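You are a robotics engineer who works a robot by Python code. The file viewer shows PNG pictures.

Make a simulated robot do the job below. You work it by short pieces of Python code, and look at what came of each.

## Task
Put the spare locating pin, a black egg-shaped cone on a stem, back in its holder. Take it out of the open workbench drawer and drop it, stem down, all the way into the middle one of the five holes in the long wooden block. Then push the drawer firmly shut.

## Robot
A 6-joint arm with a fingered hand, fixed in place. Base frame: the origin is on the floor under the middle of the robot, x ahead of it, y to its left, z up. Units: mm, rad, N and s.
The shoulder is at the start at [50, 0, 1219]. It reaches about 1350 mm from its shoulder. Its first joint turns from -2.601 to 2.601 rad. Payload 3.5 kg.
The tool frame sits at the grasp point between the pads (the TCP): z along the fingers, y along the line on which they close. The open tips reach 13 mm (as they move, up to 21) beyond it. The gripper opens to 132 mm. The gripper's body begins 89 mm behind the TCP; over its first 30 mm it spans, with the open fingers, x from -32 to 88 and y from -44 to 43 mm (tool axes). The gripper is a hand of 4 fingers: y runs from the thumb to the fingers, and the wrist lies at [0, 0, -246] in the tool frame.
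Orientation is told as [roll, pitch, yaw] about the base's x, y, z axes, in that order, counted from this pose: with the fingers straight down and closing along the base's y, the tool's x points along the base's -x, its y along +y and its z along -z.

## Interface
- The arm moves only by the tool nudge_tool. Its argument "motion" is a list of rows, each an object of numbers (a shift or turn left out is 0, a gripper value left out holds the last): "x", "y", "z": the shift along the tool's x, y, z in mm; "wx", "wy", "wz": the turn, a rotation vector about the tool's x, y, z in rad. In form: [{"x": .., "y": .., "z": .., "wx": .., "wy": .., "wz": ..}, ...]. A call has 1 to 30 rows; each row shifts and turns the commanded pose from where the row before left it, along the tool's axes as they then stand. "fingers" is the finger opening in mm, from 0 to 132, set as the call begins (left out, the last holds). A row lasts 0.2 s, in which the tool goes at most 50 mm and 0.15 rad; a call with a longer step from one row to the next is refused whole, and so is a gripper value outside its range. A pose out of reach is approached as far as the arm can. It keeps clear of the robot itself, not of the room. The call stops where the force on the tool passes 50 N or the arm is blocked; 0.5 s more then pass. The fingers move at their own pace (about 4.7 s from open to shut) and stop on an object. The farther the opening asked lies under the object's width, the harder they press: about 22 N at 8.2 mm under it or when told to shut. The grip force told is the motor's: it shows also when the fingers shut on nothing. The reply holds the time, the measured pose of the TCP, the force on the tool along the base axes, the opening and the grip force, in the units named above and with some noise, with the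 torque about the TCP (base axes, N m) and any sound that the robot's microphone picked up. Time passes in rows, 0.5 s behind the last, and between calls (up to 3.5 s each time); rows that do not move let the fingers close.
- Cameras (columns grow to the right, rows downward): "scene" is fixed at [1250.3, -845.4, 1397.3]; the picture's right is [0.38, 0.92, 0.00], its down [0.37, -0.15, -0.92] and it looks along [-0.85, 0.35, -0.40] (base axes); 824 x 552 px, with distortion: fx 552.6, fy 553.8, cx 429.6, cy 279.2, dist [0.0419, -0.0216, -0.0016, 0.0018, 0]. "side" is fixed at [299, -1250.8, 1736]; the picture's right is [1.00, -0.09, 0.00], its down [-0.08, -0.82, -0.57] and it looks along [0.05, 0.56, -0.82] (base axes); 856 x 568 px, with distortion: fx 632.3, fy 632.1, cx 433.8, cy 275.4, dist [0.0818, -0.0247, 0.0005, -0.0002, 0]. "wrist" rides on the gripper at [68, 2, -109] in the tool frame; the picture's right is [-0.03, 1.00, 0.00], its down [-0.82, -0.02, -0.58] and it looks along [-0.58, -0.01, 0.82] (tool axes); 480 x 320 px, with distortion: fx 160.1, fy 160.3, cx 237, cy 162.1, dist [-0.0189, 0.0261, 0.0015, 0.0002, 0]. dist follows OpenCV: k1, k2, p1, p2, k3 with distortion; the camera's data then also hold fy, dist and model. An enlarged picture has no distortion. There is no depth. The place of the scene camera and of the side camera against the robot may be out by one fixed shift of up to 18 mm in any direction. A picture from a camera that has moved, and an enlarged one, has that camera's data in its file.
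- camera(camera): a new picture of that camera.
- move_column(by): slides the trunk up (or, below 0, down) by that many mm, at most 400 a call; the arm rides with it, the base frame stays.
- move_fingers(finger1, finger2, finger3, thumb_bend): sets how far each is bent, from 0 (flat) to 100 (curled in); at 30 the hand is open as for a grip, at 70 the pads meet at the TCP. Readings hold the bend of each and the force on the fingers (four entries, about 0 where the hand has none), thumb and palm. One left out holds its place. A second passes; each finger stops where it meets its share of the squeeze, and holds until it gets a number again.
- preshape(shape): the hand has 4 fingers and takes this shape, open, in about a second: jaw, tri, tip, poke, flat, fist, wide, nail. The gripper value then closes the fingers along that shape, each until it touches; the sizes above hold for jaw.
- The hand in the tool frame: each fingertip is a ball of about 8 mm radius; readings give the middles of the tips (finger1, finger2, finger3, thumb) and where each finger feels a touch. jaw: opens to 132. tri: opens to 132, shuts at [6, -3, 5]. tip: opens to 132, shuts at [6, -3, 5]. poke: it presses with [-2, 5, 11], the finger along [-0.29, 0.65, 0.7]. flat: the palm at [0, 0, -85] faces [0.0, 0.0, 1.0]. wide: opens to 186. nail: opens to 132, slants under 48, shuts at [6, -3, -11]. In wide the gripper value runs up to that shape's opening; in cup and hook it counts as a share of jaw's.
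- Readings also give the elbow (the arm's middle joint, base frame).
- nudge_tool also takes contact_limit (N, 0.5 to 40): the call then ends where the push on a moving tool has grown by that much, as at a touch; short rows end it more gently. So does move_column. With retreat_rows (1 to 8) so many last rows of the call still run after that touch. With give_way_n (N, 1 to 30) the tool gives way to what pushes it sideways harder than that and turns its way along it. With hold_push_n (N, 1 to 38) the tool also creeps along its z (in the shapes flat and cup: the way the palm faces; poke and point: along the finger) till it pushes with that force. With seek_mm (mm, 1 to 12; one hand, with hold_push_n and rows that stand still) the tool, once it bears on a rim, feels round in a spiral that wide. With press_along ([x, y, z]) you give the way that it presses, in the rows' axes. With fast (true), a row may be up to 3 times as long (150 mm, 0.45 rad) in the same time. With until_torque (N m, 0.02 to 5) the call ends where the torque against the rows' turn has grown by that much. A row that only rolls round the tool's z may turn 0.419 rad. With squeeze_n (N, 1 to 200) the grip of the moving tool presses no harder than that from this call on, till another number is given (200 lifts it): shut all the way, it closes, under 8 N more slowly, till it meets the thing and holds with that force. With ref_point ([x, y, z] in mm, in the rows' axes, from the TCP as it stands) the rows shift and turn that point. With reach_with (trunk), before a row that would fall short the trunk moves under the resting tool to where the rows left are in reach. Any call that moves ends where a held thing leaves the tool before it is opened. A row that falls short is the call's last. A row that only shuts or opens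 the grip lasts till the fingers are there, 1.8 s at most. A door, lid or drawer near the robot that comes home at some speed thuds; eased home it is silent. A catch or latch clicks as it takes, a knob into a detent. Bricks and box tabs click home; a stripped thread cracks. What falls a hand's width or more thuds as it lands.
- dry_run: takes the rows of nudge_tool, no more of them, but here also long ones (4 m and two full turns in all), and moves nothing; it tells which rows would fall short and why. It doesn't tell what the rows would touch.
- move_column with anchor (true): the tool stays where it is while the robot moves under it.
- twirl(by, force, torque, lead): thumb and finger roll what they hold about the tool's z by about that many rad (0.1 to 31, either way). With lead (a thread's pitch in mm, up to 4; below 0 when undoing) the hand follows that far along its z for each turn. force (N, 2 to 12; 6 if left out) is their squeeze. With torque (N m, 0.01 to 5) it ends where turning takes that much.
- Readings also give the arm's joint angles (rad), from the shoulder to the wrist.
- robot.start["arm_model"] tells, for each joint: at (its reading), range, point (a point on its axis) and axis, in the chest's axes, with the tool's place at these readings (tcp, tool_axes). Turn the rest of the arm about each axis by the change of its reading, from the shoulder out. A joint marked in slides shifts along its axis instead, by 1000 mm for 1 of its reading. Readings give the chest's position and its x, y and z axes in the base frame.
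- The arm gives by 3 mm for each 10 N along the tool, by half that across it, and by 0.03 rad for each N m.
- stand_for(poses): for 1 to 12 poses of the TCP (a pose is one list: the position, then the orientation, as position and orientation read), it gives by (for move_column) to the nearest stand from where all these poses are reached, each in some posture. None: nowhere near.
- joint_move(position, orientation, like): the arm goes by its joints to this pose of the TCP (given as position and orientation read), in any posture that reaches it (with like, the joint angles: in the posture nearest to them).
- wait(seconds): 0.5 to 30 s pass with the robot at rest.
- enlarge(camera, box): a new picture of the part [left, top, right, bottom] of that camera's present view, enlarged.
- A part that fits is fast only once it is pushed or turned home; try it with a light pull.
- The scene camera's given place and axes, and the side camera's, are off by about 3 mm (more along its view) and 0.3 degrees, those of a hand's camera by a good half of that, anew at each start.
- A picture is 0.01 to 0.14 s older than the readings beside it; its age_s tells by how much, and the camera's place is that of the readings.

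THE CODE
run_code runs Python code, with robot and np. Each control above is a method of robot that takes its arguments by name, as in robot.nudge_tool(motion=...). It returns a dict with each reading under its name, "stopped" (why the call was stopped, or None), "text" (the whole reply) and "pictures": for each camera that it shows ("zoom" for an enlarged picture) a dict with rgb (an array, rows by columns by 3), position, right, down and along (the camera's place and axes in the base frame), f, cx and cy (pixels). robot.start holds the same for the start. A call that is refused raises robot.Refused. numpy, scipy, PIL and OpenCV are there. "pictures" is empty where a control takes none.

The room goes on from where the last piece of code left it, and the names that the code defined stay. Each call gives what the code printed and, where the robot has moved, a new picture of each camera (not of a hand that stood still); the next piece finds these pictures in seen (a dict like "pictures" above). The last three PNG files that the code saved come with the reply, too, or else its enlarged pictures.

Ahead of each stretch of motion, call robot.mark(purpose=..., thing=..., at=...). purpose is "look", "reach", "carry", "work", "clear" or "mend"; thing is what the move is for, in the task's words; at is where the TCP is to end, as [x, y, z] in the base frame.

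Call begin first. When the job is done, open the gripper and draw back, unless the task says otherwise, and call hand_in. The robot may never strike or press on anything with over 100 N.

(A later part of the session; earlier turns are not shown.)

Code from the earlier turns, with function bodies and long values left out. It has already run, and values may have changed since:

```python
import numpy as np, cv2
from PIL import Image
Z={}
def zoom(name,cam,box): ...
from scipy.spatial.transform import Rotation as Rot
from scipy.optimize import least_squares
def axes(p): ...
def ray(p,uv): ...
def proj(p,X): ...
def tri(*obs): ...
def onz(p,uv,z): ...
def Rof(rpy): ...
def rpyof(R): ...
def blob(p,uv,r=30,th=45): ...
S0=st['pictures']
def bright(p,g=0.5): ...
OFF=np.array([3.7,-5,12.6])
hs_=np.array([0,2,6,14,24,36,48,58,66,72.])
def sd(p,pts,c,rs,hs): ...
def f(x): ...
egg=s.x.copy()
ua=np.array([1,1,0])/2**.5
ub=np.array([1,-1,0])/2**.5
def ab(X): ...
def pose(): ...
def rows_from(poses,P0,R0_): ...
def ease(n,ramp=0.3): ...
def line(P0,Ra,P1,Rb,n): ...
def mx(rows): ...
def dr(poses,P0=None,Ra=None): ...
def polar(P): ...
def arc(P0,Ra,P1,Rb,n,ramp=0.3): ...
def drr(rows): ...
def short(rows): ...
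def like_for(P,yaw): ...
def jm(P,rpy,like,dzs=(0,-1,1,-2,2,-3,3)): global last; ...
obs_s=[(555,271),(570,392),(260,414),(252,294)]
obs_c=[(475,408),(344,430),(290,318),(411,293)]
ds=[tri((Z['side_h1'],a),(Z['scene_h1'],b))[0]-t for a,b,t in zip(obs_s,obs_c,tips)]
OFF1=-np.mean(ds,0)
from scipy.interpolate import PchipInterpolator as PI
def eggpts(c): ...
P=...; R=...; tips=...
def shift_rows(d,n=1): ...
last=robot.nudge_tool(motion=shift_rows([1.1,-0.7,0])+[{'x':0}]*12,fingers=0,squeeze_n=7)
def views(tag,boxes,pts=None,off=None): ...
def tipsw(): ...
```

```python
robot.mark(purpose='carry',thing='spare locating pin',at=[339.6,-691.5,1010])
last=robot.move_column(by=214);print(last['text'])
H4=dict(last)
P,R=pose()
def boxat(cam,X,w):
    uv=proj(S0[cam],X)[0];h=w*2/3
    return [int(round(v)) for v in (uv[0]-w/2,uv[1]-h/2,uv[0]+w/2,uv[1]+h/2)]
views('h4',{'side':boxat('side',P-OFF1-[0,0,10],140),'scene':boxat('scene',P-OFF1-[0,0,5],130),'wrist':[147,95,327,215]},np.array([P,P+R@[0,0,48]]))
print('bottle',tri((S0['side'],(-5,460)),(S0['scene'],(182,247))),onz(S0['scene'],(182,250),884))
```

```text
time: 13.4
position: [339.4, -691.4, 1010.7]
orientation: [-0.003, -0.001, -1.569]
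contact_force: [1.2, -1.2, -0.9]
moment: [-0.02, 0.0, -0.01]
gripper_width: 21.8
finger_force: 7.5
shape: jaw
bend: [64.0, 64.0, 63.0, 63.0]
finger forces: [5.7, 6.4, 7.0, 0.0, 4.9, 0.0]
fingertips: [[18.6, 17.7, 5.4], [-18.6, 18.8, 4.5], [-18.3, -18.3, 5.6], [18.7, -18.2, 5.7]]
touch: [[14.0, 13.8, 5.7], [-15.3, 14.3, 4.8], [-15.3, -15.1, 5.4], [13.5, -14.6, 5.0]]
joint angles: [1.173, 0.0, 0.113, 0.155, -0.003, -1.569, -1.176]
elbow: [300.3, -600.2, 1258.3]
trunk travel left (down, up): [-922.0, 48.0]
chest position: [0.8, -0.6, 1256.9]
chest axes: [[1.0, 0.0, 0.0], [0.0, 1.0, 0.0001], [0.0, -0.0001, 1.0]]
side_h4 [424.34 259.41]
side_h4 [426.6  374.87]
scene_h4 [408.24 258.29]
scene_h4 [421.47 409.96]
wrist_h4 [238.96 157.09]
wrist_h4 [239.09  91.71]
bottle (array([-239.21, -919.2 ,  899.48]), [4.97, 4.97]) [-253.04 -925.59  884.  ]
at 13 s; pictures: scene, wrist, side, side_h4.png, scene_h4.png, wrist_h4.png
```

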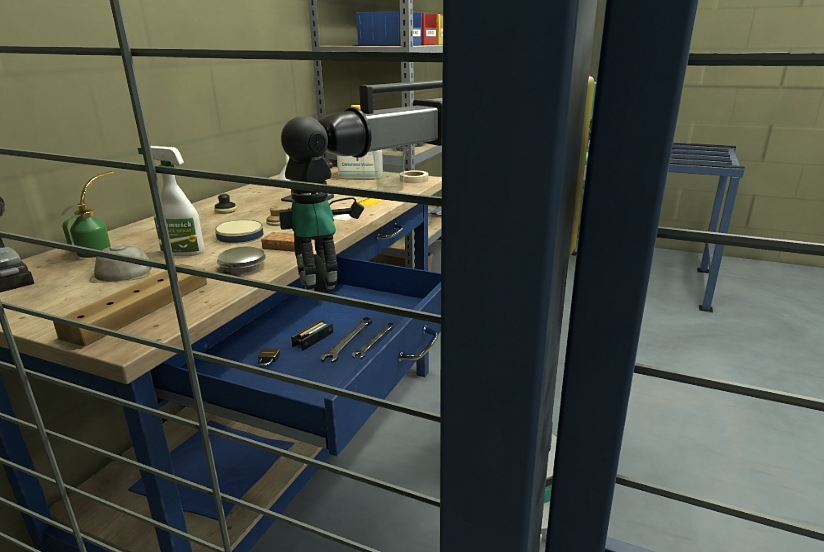

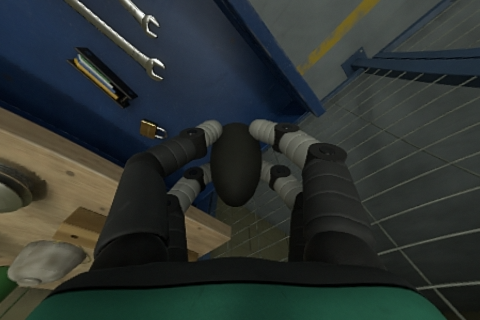

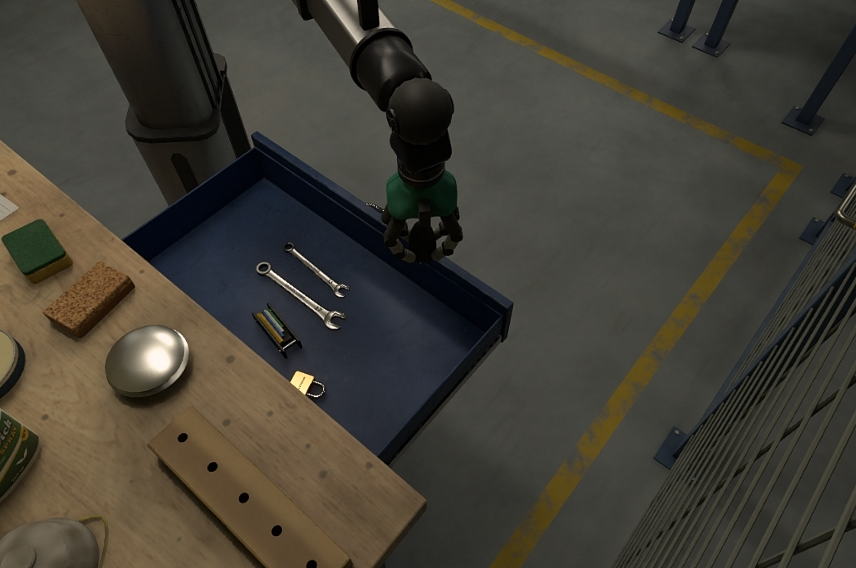

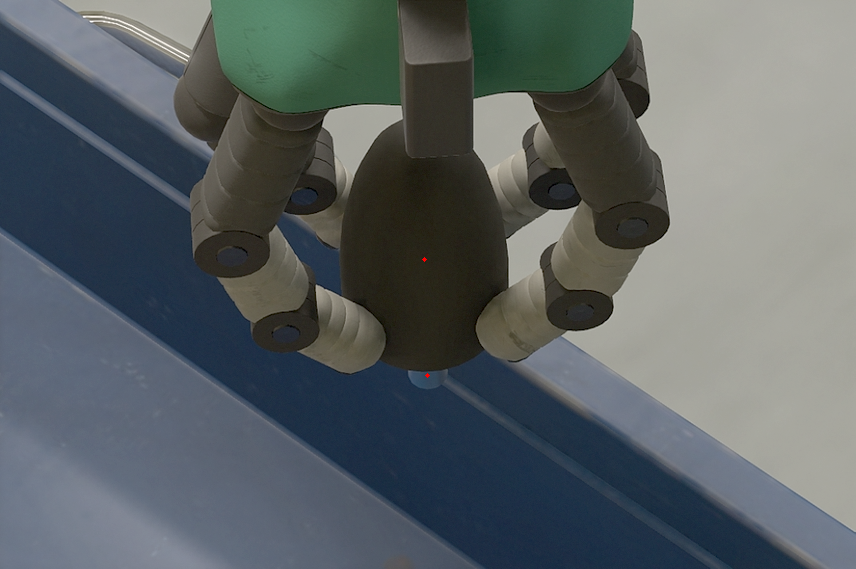

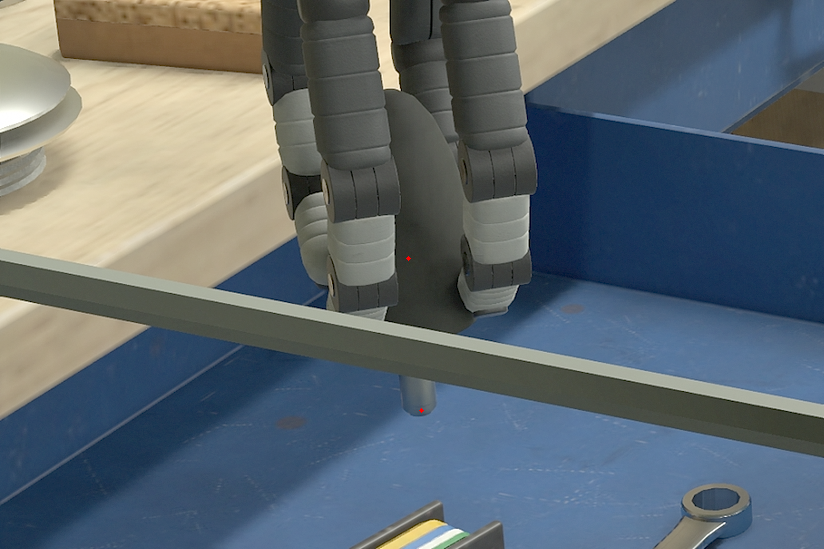

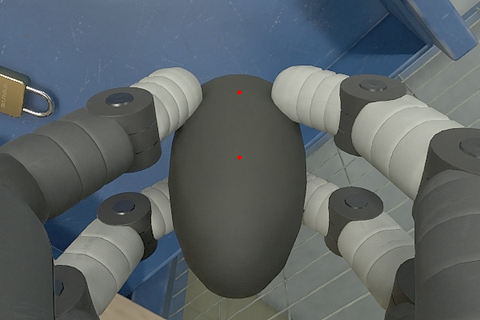

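```python
X,e=tri((Z['side_h4'],(428,375)),(Z['scene_h4'],(419.5,408.5)));print(X+OFF1-P,e)
TH=np.array([89.8,-1010.0,1010.5])
robot.mark(purpose='carry',thing='spare locating pin',at=[89.8,-1010,961])
jm(TH,[0,0,-np.pi/2],like_for(TH,-np.pi/2))
H5=dict(last);P,R=pose()
views('h5',{'side':boxat('side',P-OFF1-[0,0,40],150),'scene':boxat('scene',P-OFF1-[0,0,40],130),'wrist':[117,40,357,200]},np.array([P,P+R@[0,0,48],[90,-1010.6,939.2]]))
```

```text
[  0.17  -0.63 -47.28] [0.0, 0.0]
dz 0
time: 15.5
position: [90.5, -1011.6, 1011.3]
orientation: [-0.001, -0.001, -1.569]
contact_force: [1.0, -0.2, -1.5]
moment: [0.0, -0.01, 0.02]
gripper_width: 22.1
finger_force: 7.5
shape: jaw
bend: [64.0, 64.0, 63.0, 63.0]
finger forces: [5.5, 7.2, 8.2, 0.1, 6.4, 0.1]
fingertips: [[18.6, 17.7, 5.4], [-18.6, 18.8, 4.5], [-18.3, -18.3, 5.6], [17.7, -17.9, 5.1]]
touch: [[13.7, 14.3, 4.9], [-15.9, 14.8, 4.7], [-15.6, -14.6, 4.5], [13.8, -14.9, 4.9]]
joint angles: [1.531, 0.0, 0.246, 0.284, -0.002, -1.569, -1.534]
elbow: [84.0, -908.1, 1259.9]
trunk travel left (down, up): [-922.0, 48.0]
chest position: [0.7, -0.6, 1257.0]
chest axes: [[1.0, -0.0001, 0.0], [0.0001, 1.0, 0.0001], [0.0, -0.0001, 1.0]]
side_h5 [378.15 225.17]
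side_h5 [437.09 294.  ]
side_h5 [462.86 321.19]
scene_h5 [382.68 158.76]
scene_h5 [415.6  300.19]
scene_h5 [435.53 368.3 ]
wrist_h5 [241.17 230.83]
wrist_h5 [241.01 181.75]
wrist_h5 [240.19 163.05]
at 15 s; pictures: scene, wrist, side, side_h5.png, scene_h5.png, wrist_h5.png
```

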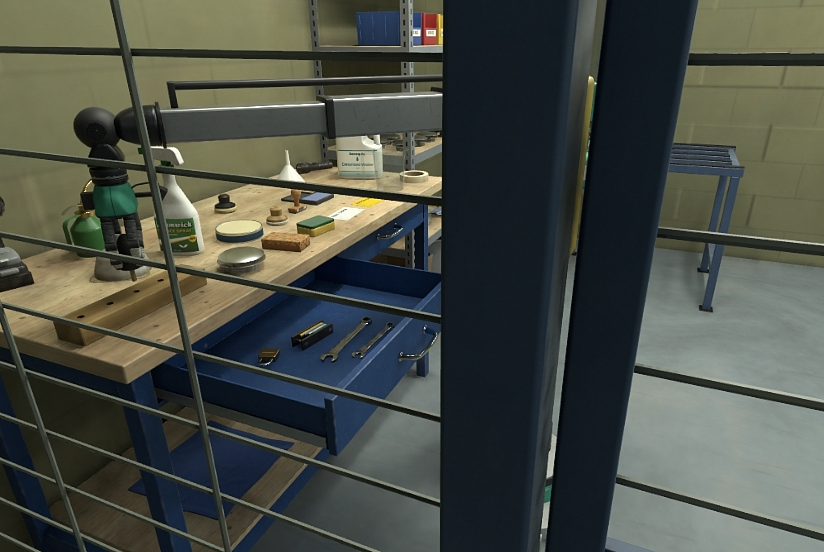

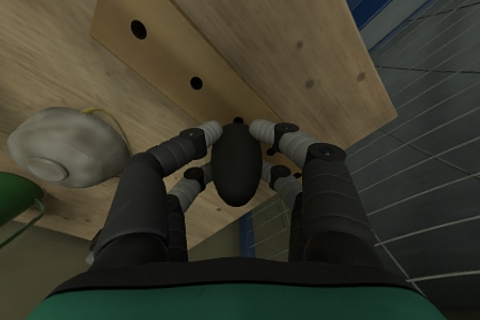

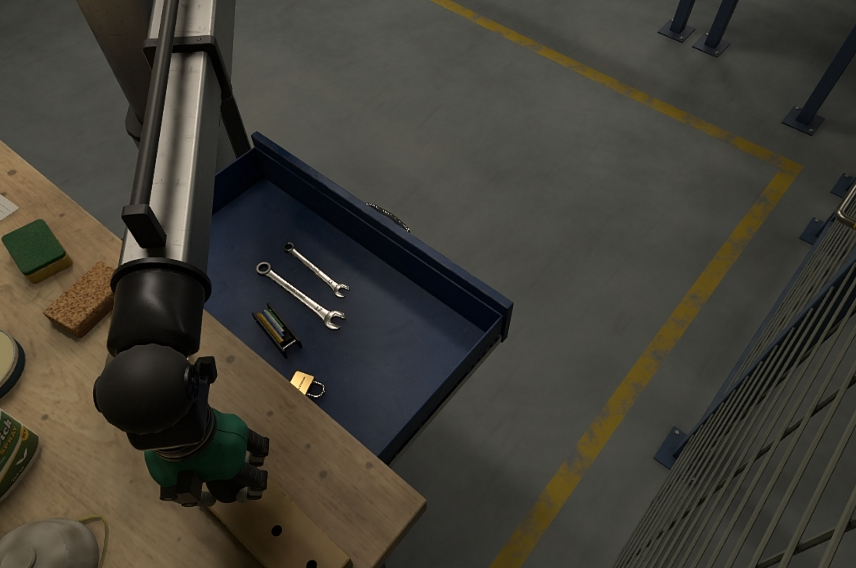

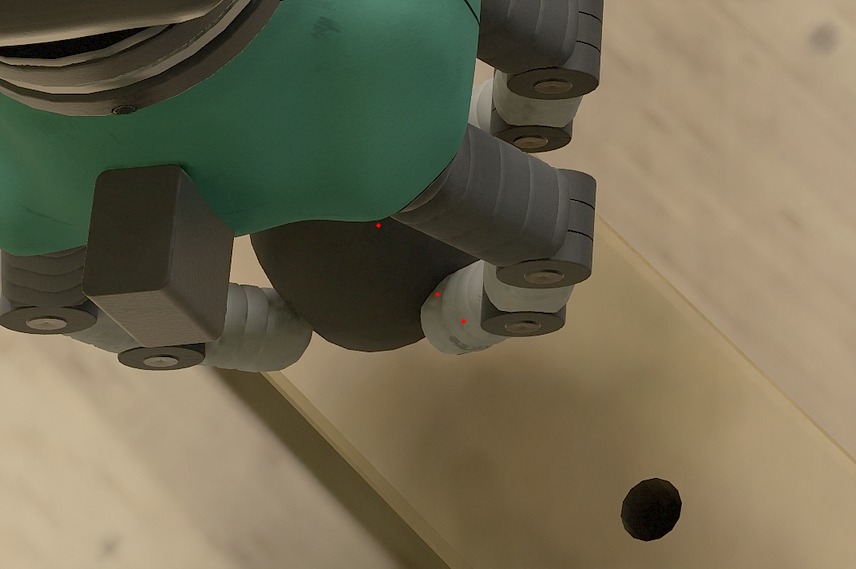

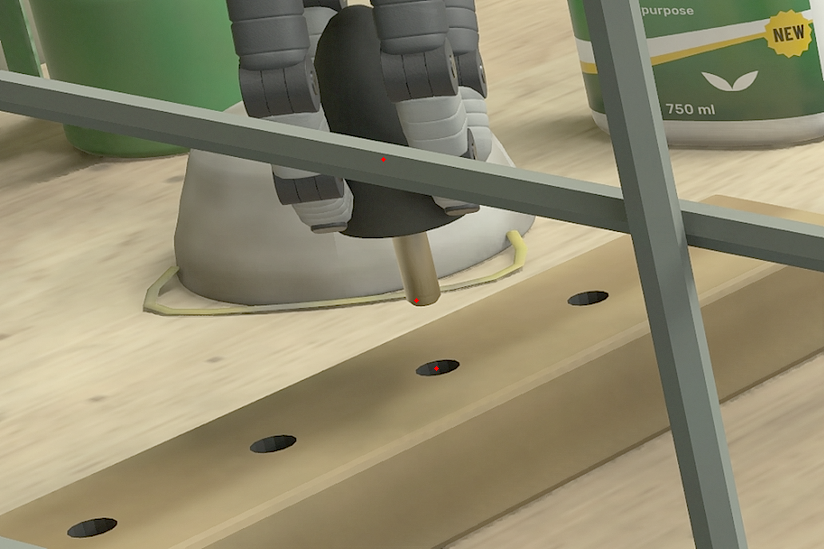

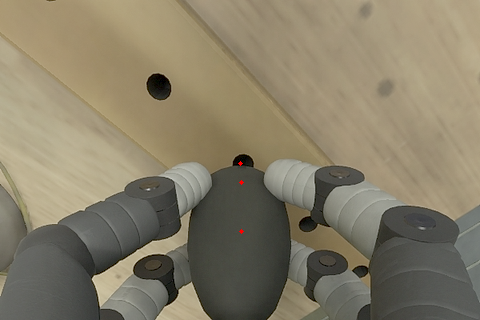

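```python
f4=np.array([(634,229),(580,313),(232,255),(286,334),(561,191)],float)
f5=np.array([(543,277),(522,327),(46,323),(161,361),(530,142)],float)
tip4=tri((Z['side_h4'],(428,375)),(Z['scene_h4'],(419.5,408.5)))[0]
holec=np.array([84.98,-1004.8,924.47])
x0=np.r_[np.array([onz(Z['side_h4'],uv,tip4[2]+h)-tip4 for uv,h in zip(f4,(85,55,85,55,55))]).ravel(),holec+[0,0,24]]
def f(x):
    F=x[:15].reshape(5,3);t=x[15:]
    return np.r_[(proj(Z['side_h4'],F+tip4)-f4).ravel(),(proj(Z['side_h5'],F+t)-f5).ravel(),proj(Z['scene_h5'],t)[0]-[423.5,299],(F[:4,1]+26.5)*1.0]
s=least_squares(f,x0);print(s.x[:15].reshape(5,3),s.x[15:],s.fun)
print('tip-hole',s.x[15:]-holec)
# same-camera comparisons
print('scene hole ray at z', onz(Z['scene_h5'],(438,367.5),924.47), 'side', onz(Z['side_block'],(358.2,344.8),924.47))
def onx(p,uv,x):
    o,d=ray(p,uv);return o+d*(x-o[0])/d[0]
print(onx(Z['scene_h5'],(423.5,299),85),onx(Z['scene_h5'],(438,367.5),85))
views('h5b',{'scene':boxat('scene',holec+[0,0,22],60),'wrist':[207,100,267,140]},np.array([P+R@[0,0,48],P+R@[0,0,72]]))
```

```text
[[ 46.41 -27.58  90.06]
 [ 34.87 -26.79  57.72]
 [-45.96 -27.89  91.41]
 [-34.95 -27.05  58.37]
 [ 34.12  10.1   57.98]] [   83.01 -1004.51   947.3 ] [-0.75 -0.39  0.39  0.36  0.18  0.41  0.42  0.46  0.39  0.31  0.6   0.16 -0.33 -0.35 -0.17 -0.55 -0.36 -0.47 -0.32 -0.26 -1.87  1.5  -1.08 -0.29 -1.39 -0.55]
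tip-hole [-1.97  0.29 22.83]
scene hole ray at z [   84.49 -1004.1    924.47] side [   85.17 -1005.37   924.47]
[   85.   -1003.63   948.48] [   85.   -1004.03   924.67]
scene_h5b [395.32 268.15]
scene_h5b [430.26 418.25]
wrist_h5b [243.93 245.58]
wrist_h5b [243.71 178.09]
at 15 s; pictures: scene_h5b.png, wrist_h5b.png
```

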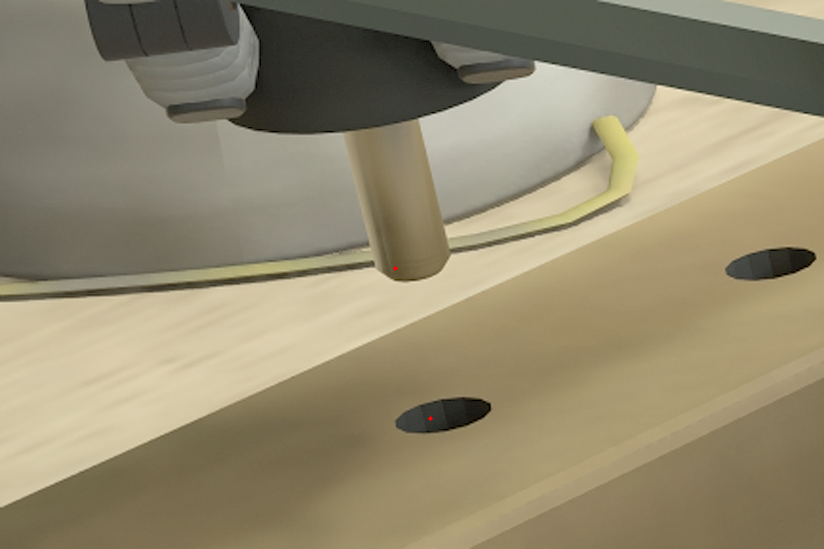

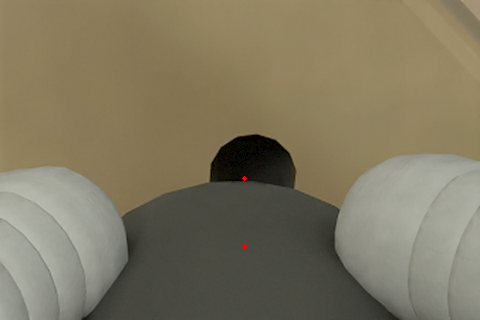

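```python
robot.mark(purpose='carry',thing='spare locating pin',at=[92,-1012,963])
last=robot.nudge_tool(motion=shift_rows([1.6,-0.6,0]));print(last['text'])
P,R=pose()
views('h6',{'scene':boxat('scene',holec+[0,0,22],60),'wrist':[207,100,267,140]},np.array([P+R@[0,0,48],P+R@[0,0,72]]))
```

```text
time: 16.2
position: [91.5, -1010.0, 1009.7]
orientation: [-0.003, -0.001, -1.569]
contact_force: [-1.3, -0.7, -0.9]
moment: [0.0, -0.01, 0.03]
gripper_width: 21.8
finger_force: 6.7
shape: jaw
bend: [64.0, 64.0, 63.0, 63.0]
finger forces: [5.5, 7.0, 8.0, 0.1, 6.4, 0.0]
fingertips: [[18.6, 17.7, 5.4], [-18.6, 18.8, 4.5], [-18.3, -18.3, 5.6], [17.7, -17.9, 5.1]]
touch: [[14.2, 14.2, 5.5], [-14.7, 14.7, 4.2], [-14.4, -15.5, 4.5], [14.1, -13.9, 4.7]]
joint angles: [1.529, 0.0, 0.248, 0.284, -0.003, -1.569, -1.532]
elbow: [86.4, -913.4, 1253.0]
joints allow a turn about the tool's z of: [4.538, -1.396]
trunk travel left (down, up): [-922.0, 48.0]
chest position: [0.6, -0.6, 1257.0]
chest axes: [[1.0, 0.0, 0.0001], [0.0, 1.0, 0.0001], [-0.0001, -0.0001, 1.0]]
scene_h6 [409.49 278.88]
scene_h6 [444.32 428.69]
wrist_h6 [234.1  216.47]
wrist_h6 [234.52 151.08]
at 16 s; pictures: scene, wrist, side, scene_h6.png, wrist_h6.png
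```

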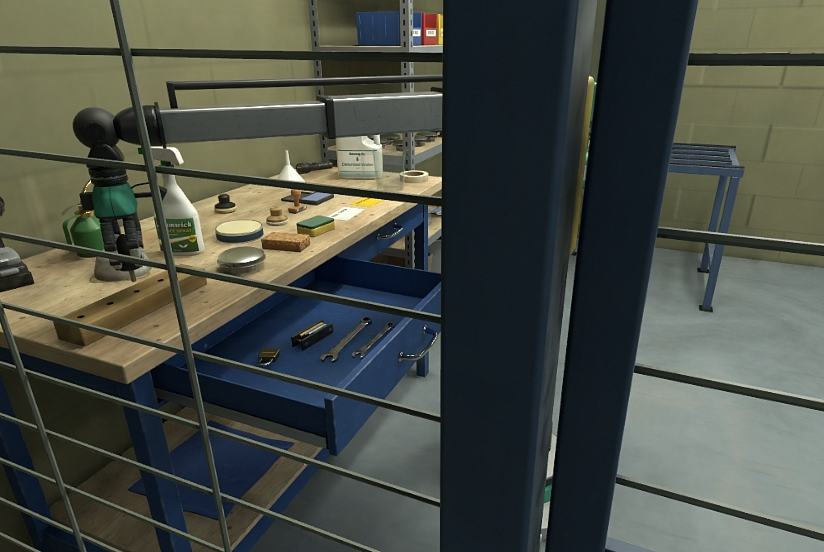

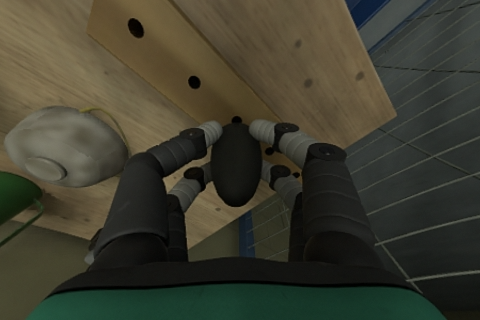

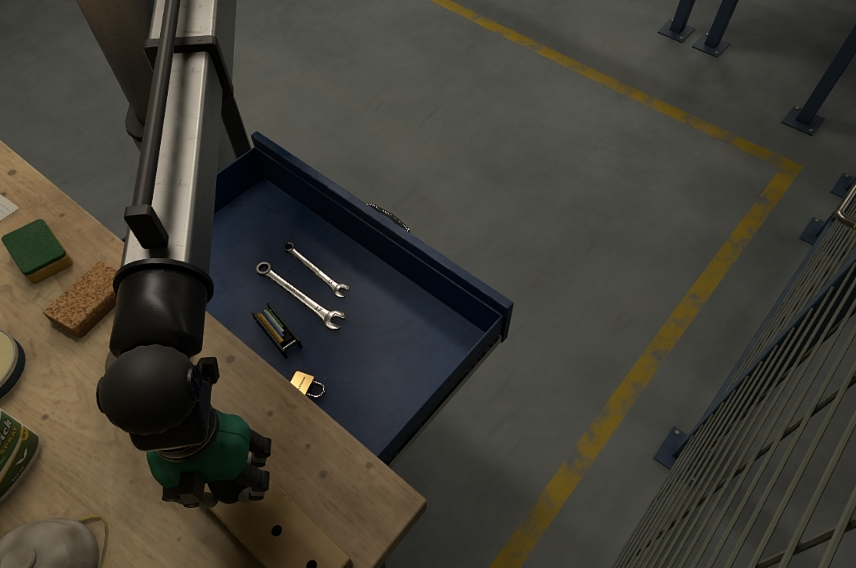

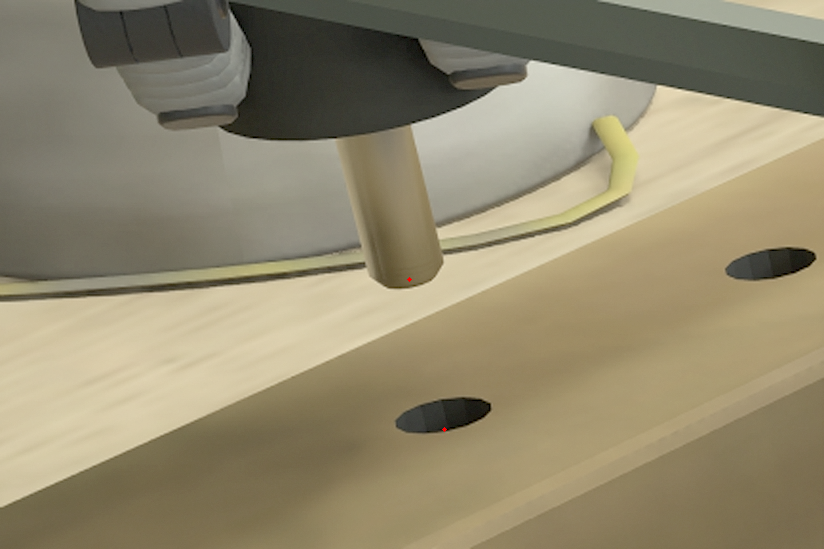

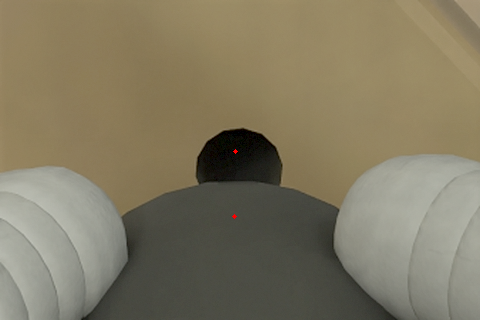

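```python
robot.mark(purpose='carry',thing='spare locating pin',at=[91.5,-1011,963])
last=robot.move_column(by=-47,contact_limit=4);print(last['text'])
P,R=pose()
views('h7',{'scene':boxat('scene',holec+[0,0,22],90),'wrist':[147,95,327,215]})
```

```text
time: 19.9
position: [91.9, -1010.9, 963.5]
orientation: [-0.003, -0.001, -1.569]
contact_force: [-0.5, 0.7, -0.4]
moment: [-0.02, 0.02, -0.01]
gripper_width: 22.0
finger_force: 7.3
shape: jaw
bend: [64.0, 64.0, 63.0, 63.0]
finger forces: [5.4, 7.0, 8.1, 0.1, 6.3, 0.1]
fingertips: [[18.6, 17.7, 5.4], [-18.6, 18.8, 4.5], [-18.3, -18.3, 5.6], [17.7, -17.9, 5.1]]
touch: [[14.1, 14.4, 4.6], [-14.9, 13.7, 4.4], [-15.6, -15.6, 5.0], [14.6, -15.7, 5.5]]
joint angles: [1.529, 0.0, 0.248, 0.284, -0.003, -1.569, -1.532]
elbow: [88.9, -912.8, 1214.6]
trunk travel left (down, up): [-875.0, 95.0]
chest position: [-0.5, 0.0, 1210.8]
chest axes: [[1.0, 0.0, 0.0], [0.0, 1.0, 0.0001], [0.0, -0.0001, 1.0]]
at 20 s; pictures: scene, wrist, side, scene_h7.png, wrist_h7.png
```

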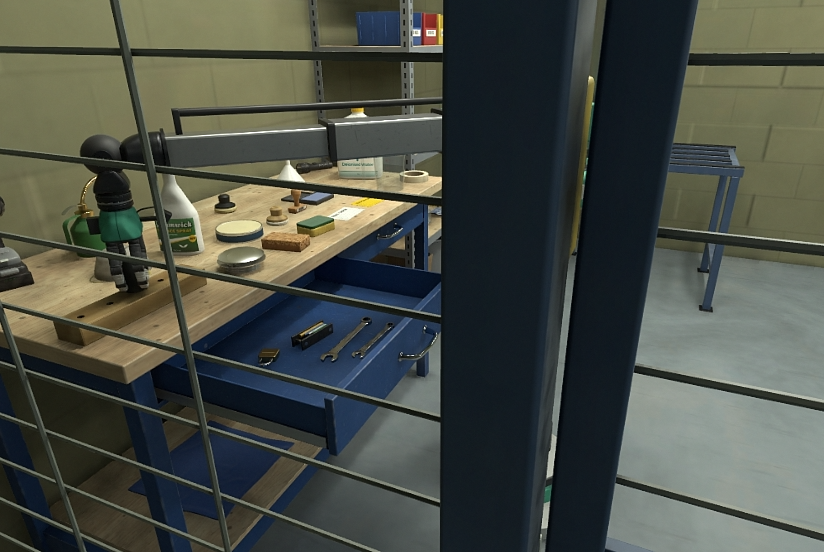

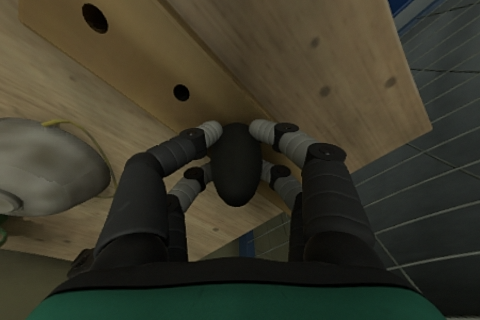

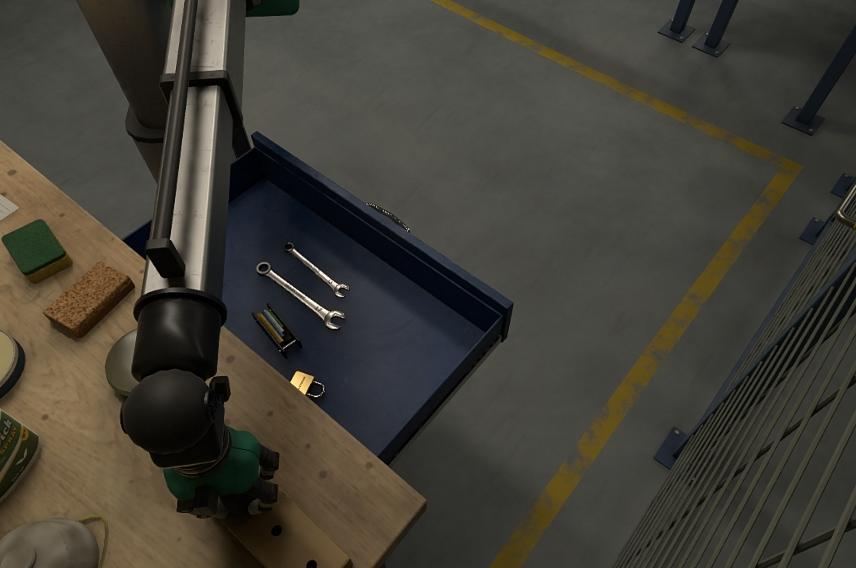

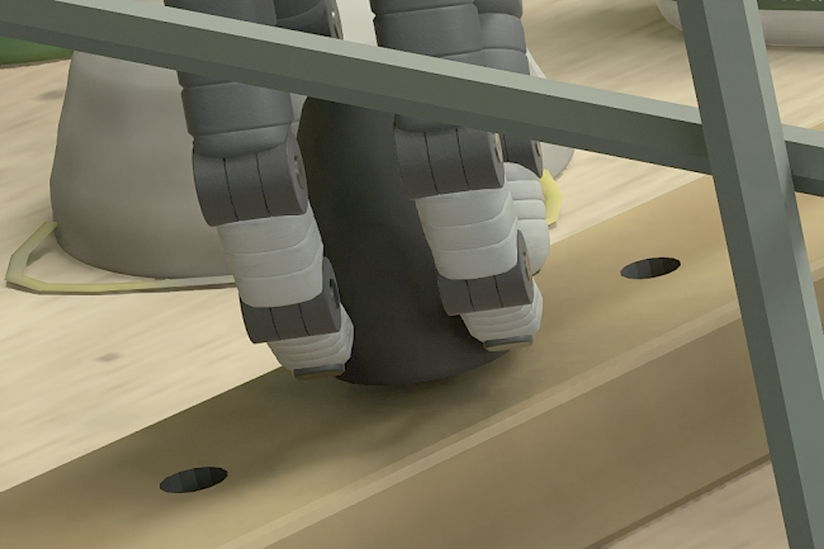

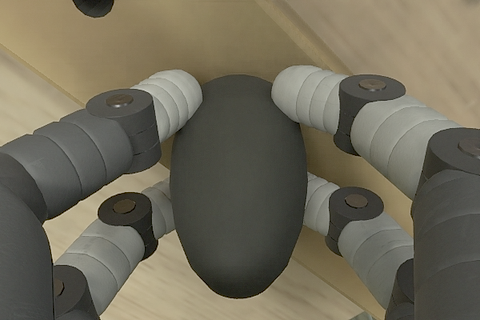

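```python
robot.mark(purpose='clear',thing='spare locating pin',at=[91.5,-1011,1040])
last=robot.nudge_tool(motion=[{'x':0}]*3,fingers=62);print(last['text'])
views('h8',{'scene':boxat('scene',holec+[0,0,22],90),'wrist':[147,95,327,215]})
```

```text
time: 21.7
position: [92.1, -1011.3, 963.9]
orientation: [-0.003, -0.001, -1.569]
contact_force: [-0.5, -1.0, 0.2]
mean force: [0.33, -0.09, -0.33]
moment: [0.0, -0.01, 0.04]
gripper_width: 61.2
finger_force: 0.0
shape: jaw
bend: [52.0, 51.0, 51.0, 52.0]
finger forces: [0.0, 0.0, 0.1, 0.0, 0.0, 0.0]
fingertips: [[17.9, 38.6, 6.2], [-17.7, 38.5, 5.7], [-17.9, -39.2, 6.3], [18.5, -38.7, 5.4]]
joint angles: [1.529, 0.0, 0.248, 0.284, -0.003, -1.569, -1.532]
elbow: [89.8, -911.1, 1209.9]
joints allow a turn about the tool's z of: [4.538, -1.396]
trunk travel left (down, up): [-875.0, 95.0]
chest position: [0.5, 0.4, 1209.6]
chest axes: [[1.0, 0.0, 0.0], [0.0, 1.0, 0.0], [0.0, 0.0, 1.0]]
at 22 s; pictures: scene, wrist, side, scene_h8.png, wrist_h8.png
```

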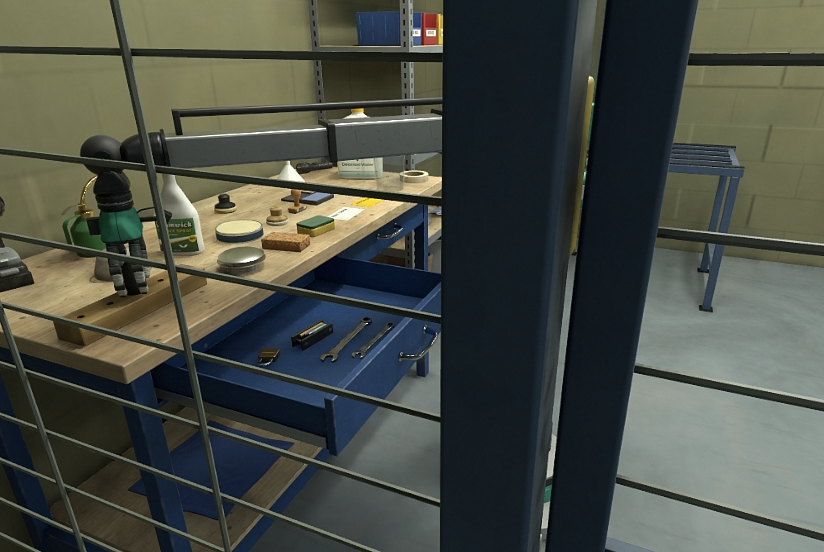

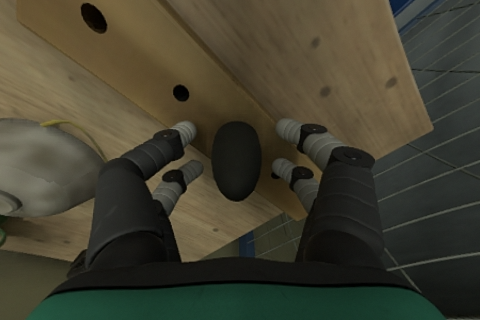

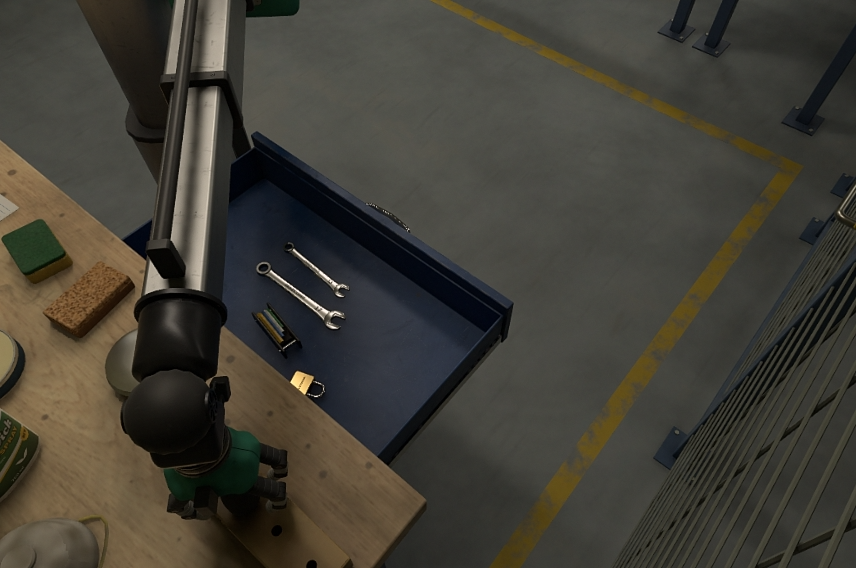

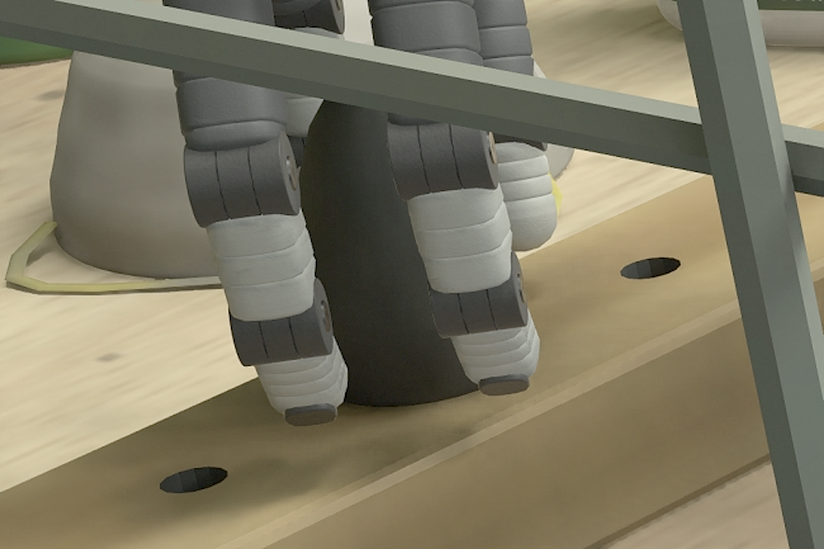

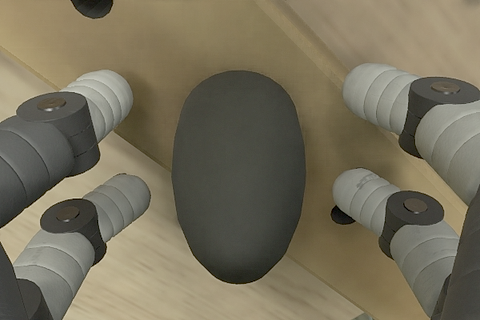

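```python
last=robot.move_column(by=76);print(last['text'])
views('h9',{'scene':boxat('scene',holec+[0,0,30],90)})
# handle and closed neighbour drawer
def ona(p,uv,a):
    o,d=ray(p,uv);return o+d*(a-o@ua)/(d@ua)
for uv in [(312,388),(480,200)]: print('handle foot',ab(ona(Z['scene_handle'],uv,-156.5)))
print('panel bottom',ab(ona(Z['scene_drawer'],(508,517),-156.9)))
zh=ona(Z['scene_handle'],(312,388),-156.5)[2]
print('handle apex',ab(onz(Z['side_handle'],(392,268),zh)))
for uv in [(540,12),(800,235)]: print('table edge',ab(onz(Z['side_block'],uv,884.5)))
zoom('scene_d2','scene',[330,190,450,270]);zoom('scene_leg','scene',[100,335,250,435])
for n in ('scene_d2','scene_leg'): Image.fromarray(bright(Z[n],0.6)).save(n+'.png')
```

```text
time: 23.1
position: [92.2, -1011.0, 1040.4]
orientation: [-0.001, -0.001, -1.569]
contact_force: [-0.6, -0.3, -0.2]
moment: [-0.01, -0.01, 0.0]
gripper_width: 61.2
finger_force: 0.0
shape: jaw
bend: [52.0, 51.0, 51.0, 52.0]
finger forces: [0.0, 0.0, 0.0, 0.0, 0.0, 0.0]
fingertips: [[17.9, 38.6, 6.2], [-17.7, 38.5, 5.7], [-17.9, -39.2, 6.3], [18.5, -38.7, 5.4]]
joint angles: [1.529, 0.0, 0.248, 0.284, -0.002, -1.569, -1.532]
elbow: [87.2, -912.4, 1284.2]
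trunk travel left (down, up): [-951.0, 19.0]
chest position: [-0.5, 0.3, 1286.5]
chest axes: [[1.0, 0.0, 0.0], [0.0, 1.0, 0.0001], [0.0, -0.0001, 1.0]]
handle foot [-156.5   578.75  779.42]
handle foot [-156.5   447.21  778.17]
panel bottom [-156.9   842.41  727.49]
handle apex [-105.43  515.34  779.42]
table edge [-500.43  705.36  884.5 ]
table edge [-500.74  863.36  884.5 ]
scene_d2 (549, 824, 3) {'position': array([1250.3, -845.4, 1397.3]), 'right': array([0.38, 0.92, 0.  ]), 'down': array([ 0.37, -0.15, -0.92]), 'along': array([-0.85,  0.35, -0.4 ]), 'f': 3795.9, 'cx': 683.5, 'cy': 611.0, 'age_s': 0.128}
scene_leg (549, 824, 3) {'position': array([1250.3, -845.4, 1397.3]), 'right': array([0.38, 0.92, 0.  ]), 'down': array([ 0.37, -0.15, -0.92]), 'along': array([-0.85,  0.35, -0.4 ]), 'f': 3052.7, 'cx': 1808.5, 'cy': -306.4, 'age_s': 0.128}
at 23 s; pictures: scene, wrist, side, scene_h9.png, scene_d2.png, scene_leg.png
```

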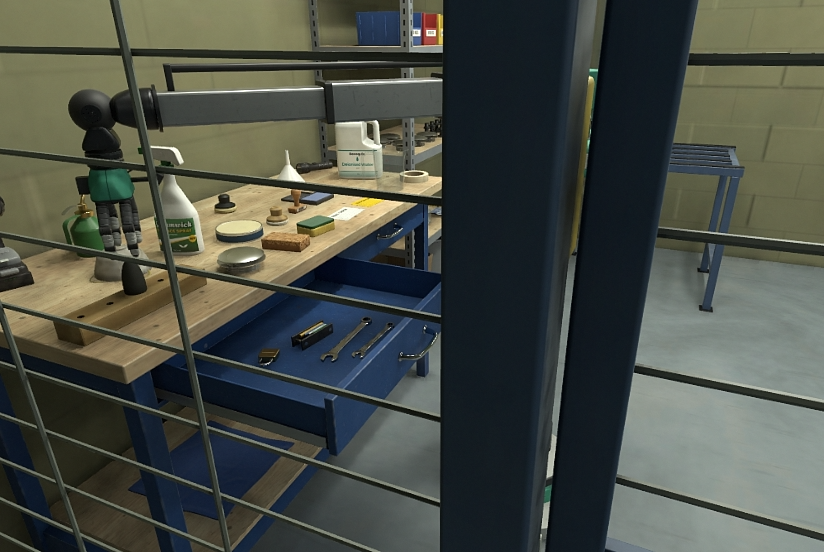

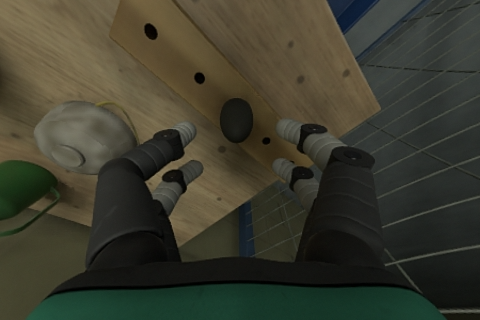

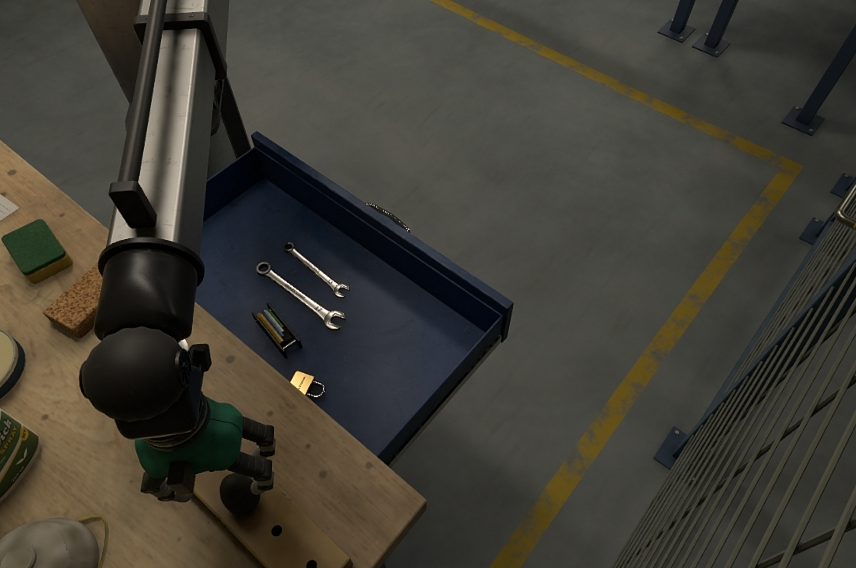

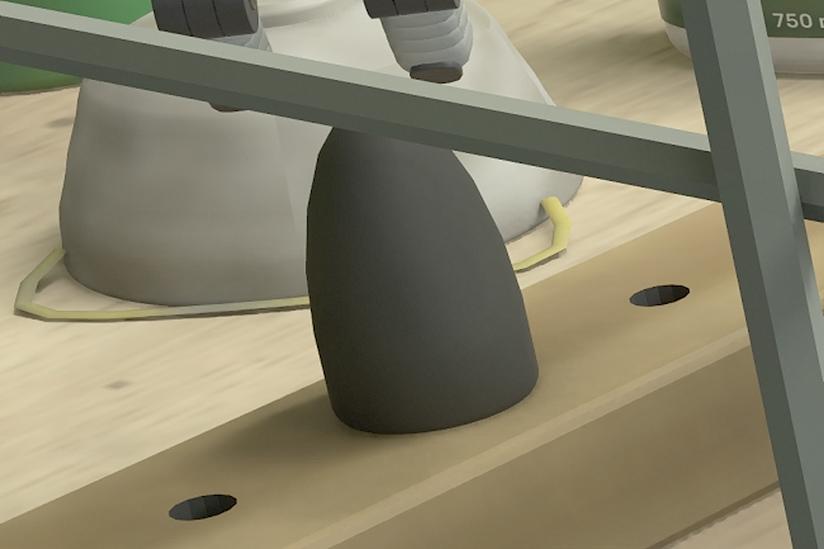

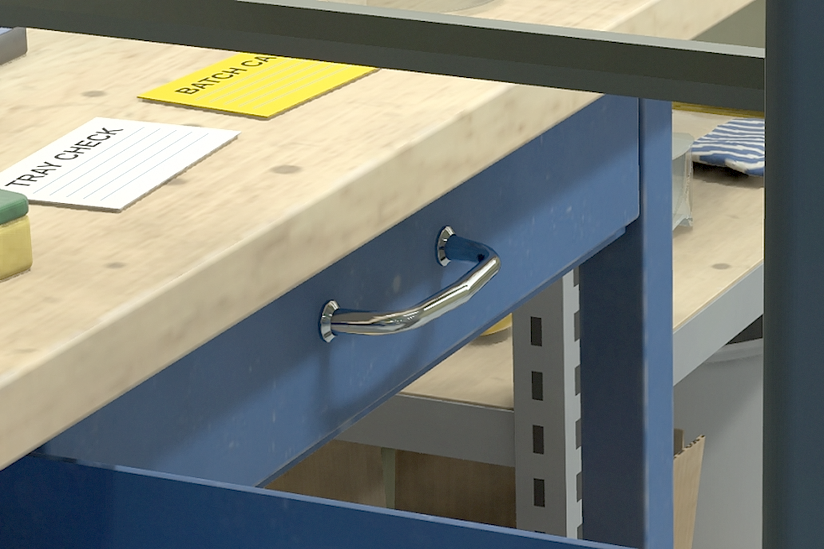

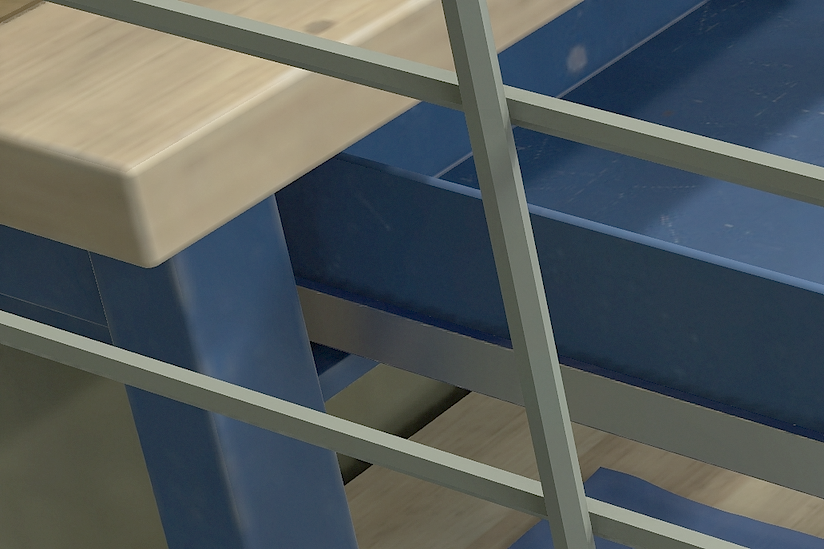

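```python
print('hole in h9',proj(Z['scene_h9'],onz(Z['scene_h5'],(438,367.5),924.47)))
for uv in [(329,321),(445,246)]: print('closed neighbour handle foot',ab(onz(Z['scene_d2'],uv,777)))
AM=robot.start['arm_model']
def fk(q):
    Rm=np.eye(3);t=np.zeros(3)
    for i in range(7):
        ax=np.array(AM['axis'][i],float);pt=np.array(AM['point'][i],float);d=q[i]-AM['at'][i]
        if np.linalg.norm(ax)<.5: continue
        if AM['slides'][i]: Ri=np.eye(3);ti=ax*d*1000
        else: Ri=Rot.from_rotvec(ax*d).as_matrix();ti=pt-Ri@pt
        t=Rm@ti+t;Rm=Rm@Ri
    return Rm@np.array(AM['tcp'])+t,Rm@np.array(AM['tool_axes']).T
print(fk(last['joint angles'])[0]+[0,0,1286.3])
th=np.radians(55);ez=np.array([0,0,1.])
tz=-np.sin(th)*ua-np.cos(th)*ez;tx=np.cos(th)*ua-np.sin(th)*ez;ty=np.cross(tz,tx)
Rp=np.c_[tx,ty,tz]
CH=1286.3
PP=-100*ua+670*ub+ez*(CH-246.3*np.cos(th))
def ik(P,R,ch,q0):
    ex=lambda x:[x[0],0,x[1],x[1],x[2],x[3],x[4]]
    def f(x):
        p,r=fk(ex(x));return np.r_[p+[0,0,ch]-P,300*Rot.from_matrix(r.T@R).as_rotvec()]
    s=least_squares(f,[q0[0],(q0[2]+q0[3])/2,q0[4],q0[5],q0[6]]);return [float(v) for v in ex(s.x)],np.abs(s.fun).max()
q0=np.array(last['joint angles'])
q1,e=ik(PP,Rp,CH,q0);print(PP,rpyof(Rp),np.array(q1),e)
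print(ik(PP-420*ua,Rp,CH,q1))
for s_ in (0.05,0.1,0.2,0.4,0.7):
    p,r=fk(q0+(np.array(q1)-q0)*s_);print(s_,p+[0,0,CH],(np.array(last['fingertips'])@r.T+p)[:,2].min()+CH-8)
assert e<1
robot.mark(purpose='reach',thing='workbench drawer',at=[float(PP[0]),float(PP[1]),788])
jm(PP,rpyof(Rp),q1)
```

```text
hole in h9 [[442.15 395.76]]
closed neighbour handle foot [-556.11  -86.27  777.  ]
closed neighbour handle foot [-554.95 -214.59  777.  ]
[   91.88 -1011.58  1040.  ]
[ 403.05 -544.47 1145.03] [ 0.   -0.96 -2.36] [ 0.68  0.    0.08  0.08 -0.96 -1.66  0.06] 0.02152878898414201
([1.2937977176411757, 0.0, 0.12324318301811817, 0.12324318301811817, -0.8951439585528144, -1.1607053880589677, -0.3093960479325359], np.float64(0.020122247345170763))
0.05 [ 121.33 -990.19 1040.31] 1024.1377942023323
0.1 [ 149.09 -968.15 1041.18] 1023.049007608319
0.2 [ 199.67 -922.51 1044.61] 1022.4355832890337
0.4 [ 282.02 -827.36 1058.08] 1028.54051618212
0.7 [ 363.58 -682.85 1093.71] 1059.6617127646073
dz 0
time: 26.7
position: [403.5, -545.0, 1144.8]
orientation: [-0.004, -0.962, -2.358]
contact_force: [-0.1, 0.4, -0.9]
moment: [0.02, 0.03, -0.01]
gripper_width: 61.3
finger_force: 0.1
shape: jaw
bend: [52.0, 51.0, 51.0, 52.0]
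finger forces: [0.0, 0.0, 0.1, 0.0, 0.1, 0.0]
fingertips: [[17.9, 38.6, 6.2], [-17.7, 38.5, 5.7], [-17.9, -39.2, 6.3], [18.5, -38.7, 5.4]]
joint angles: [0.681, 0.0, 0.065, 0.096, -0.958, -1.66, 0.061]
elbow: [471.7, -339.6, 1284.5]
trunk travel left (down, up): [-951.0, 19.0]
chest position: [0.1, -0.2, 1285.9]
chest axes: [[1.0, 0.0, 0.0], [0.0, 1.0, 0.0], [0.0, 0.0, 1.0]]
at 27 s; pictures: scene, wrist, side
```

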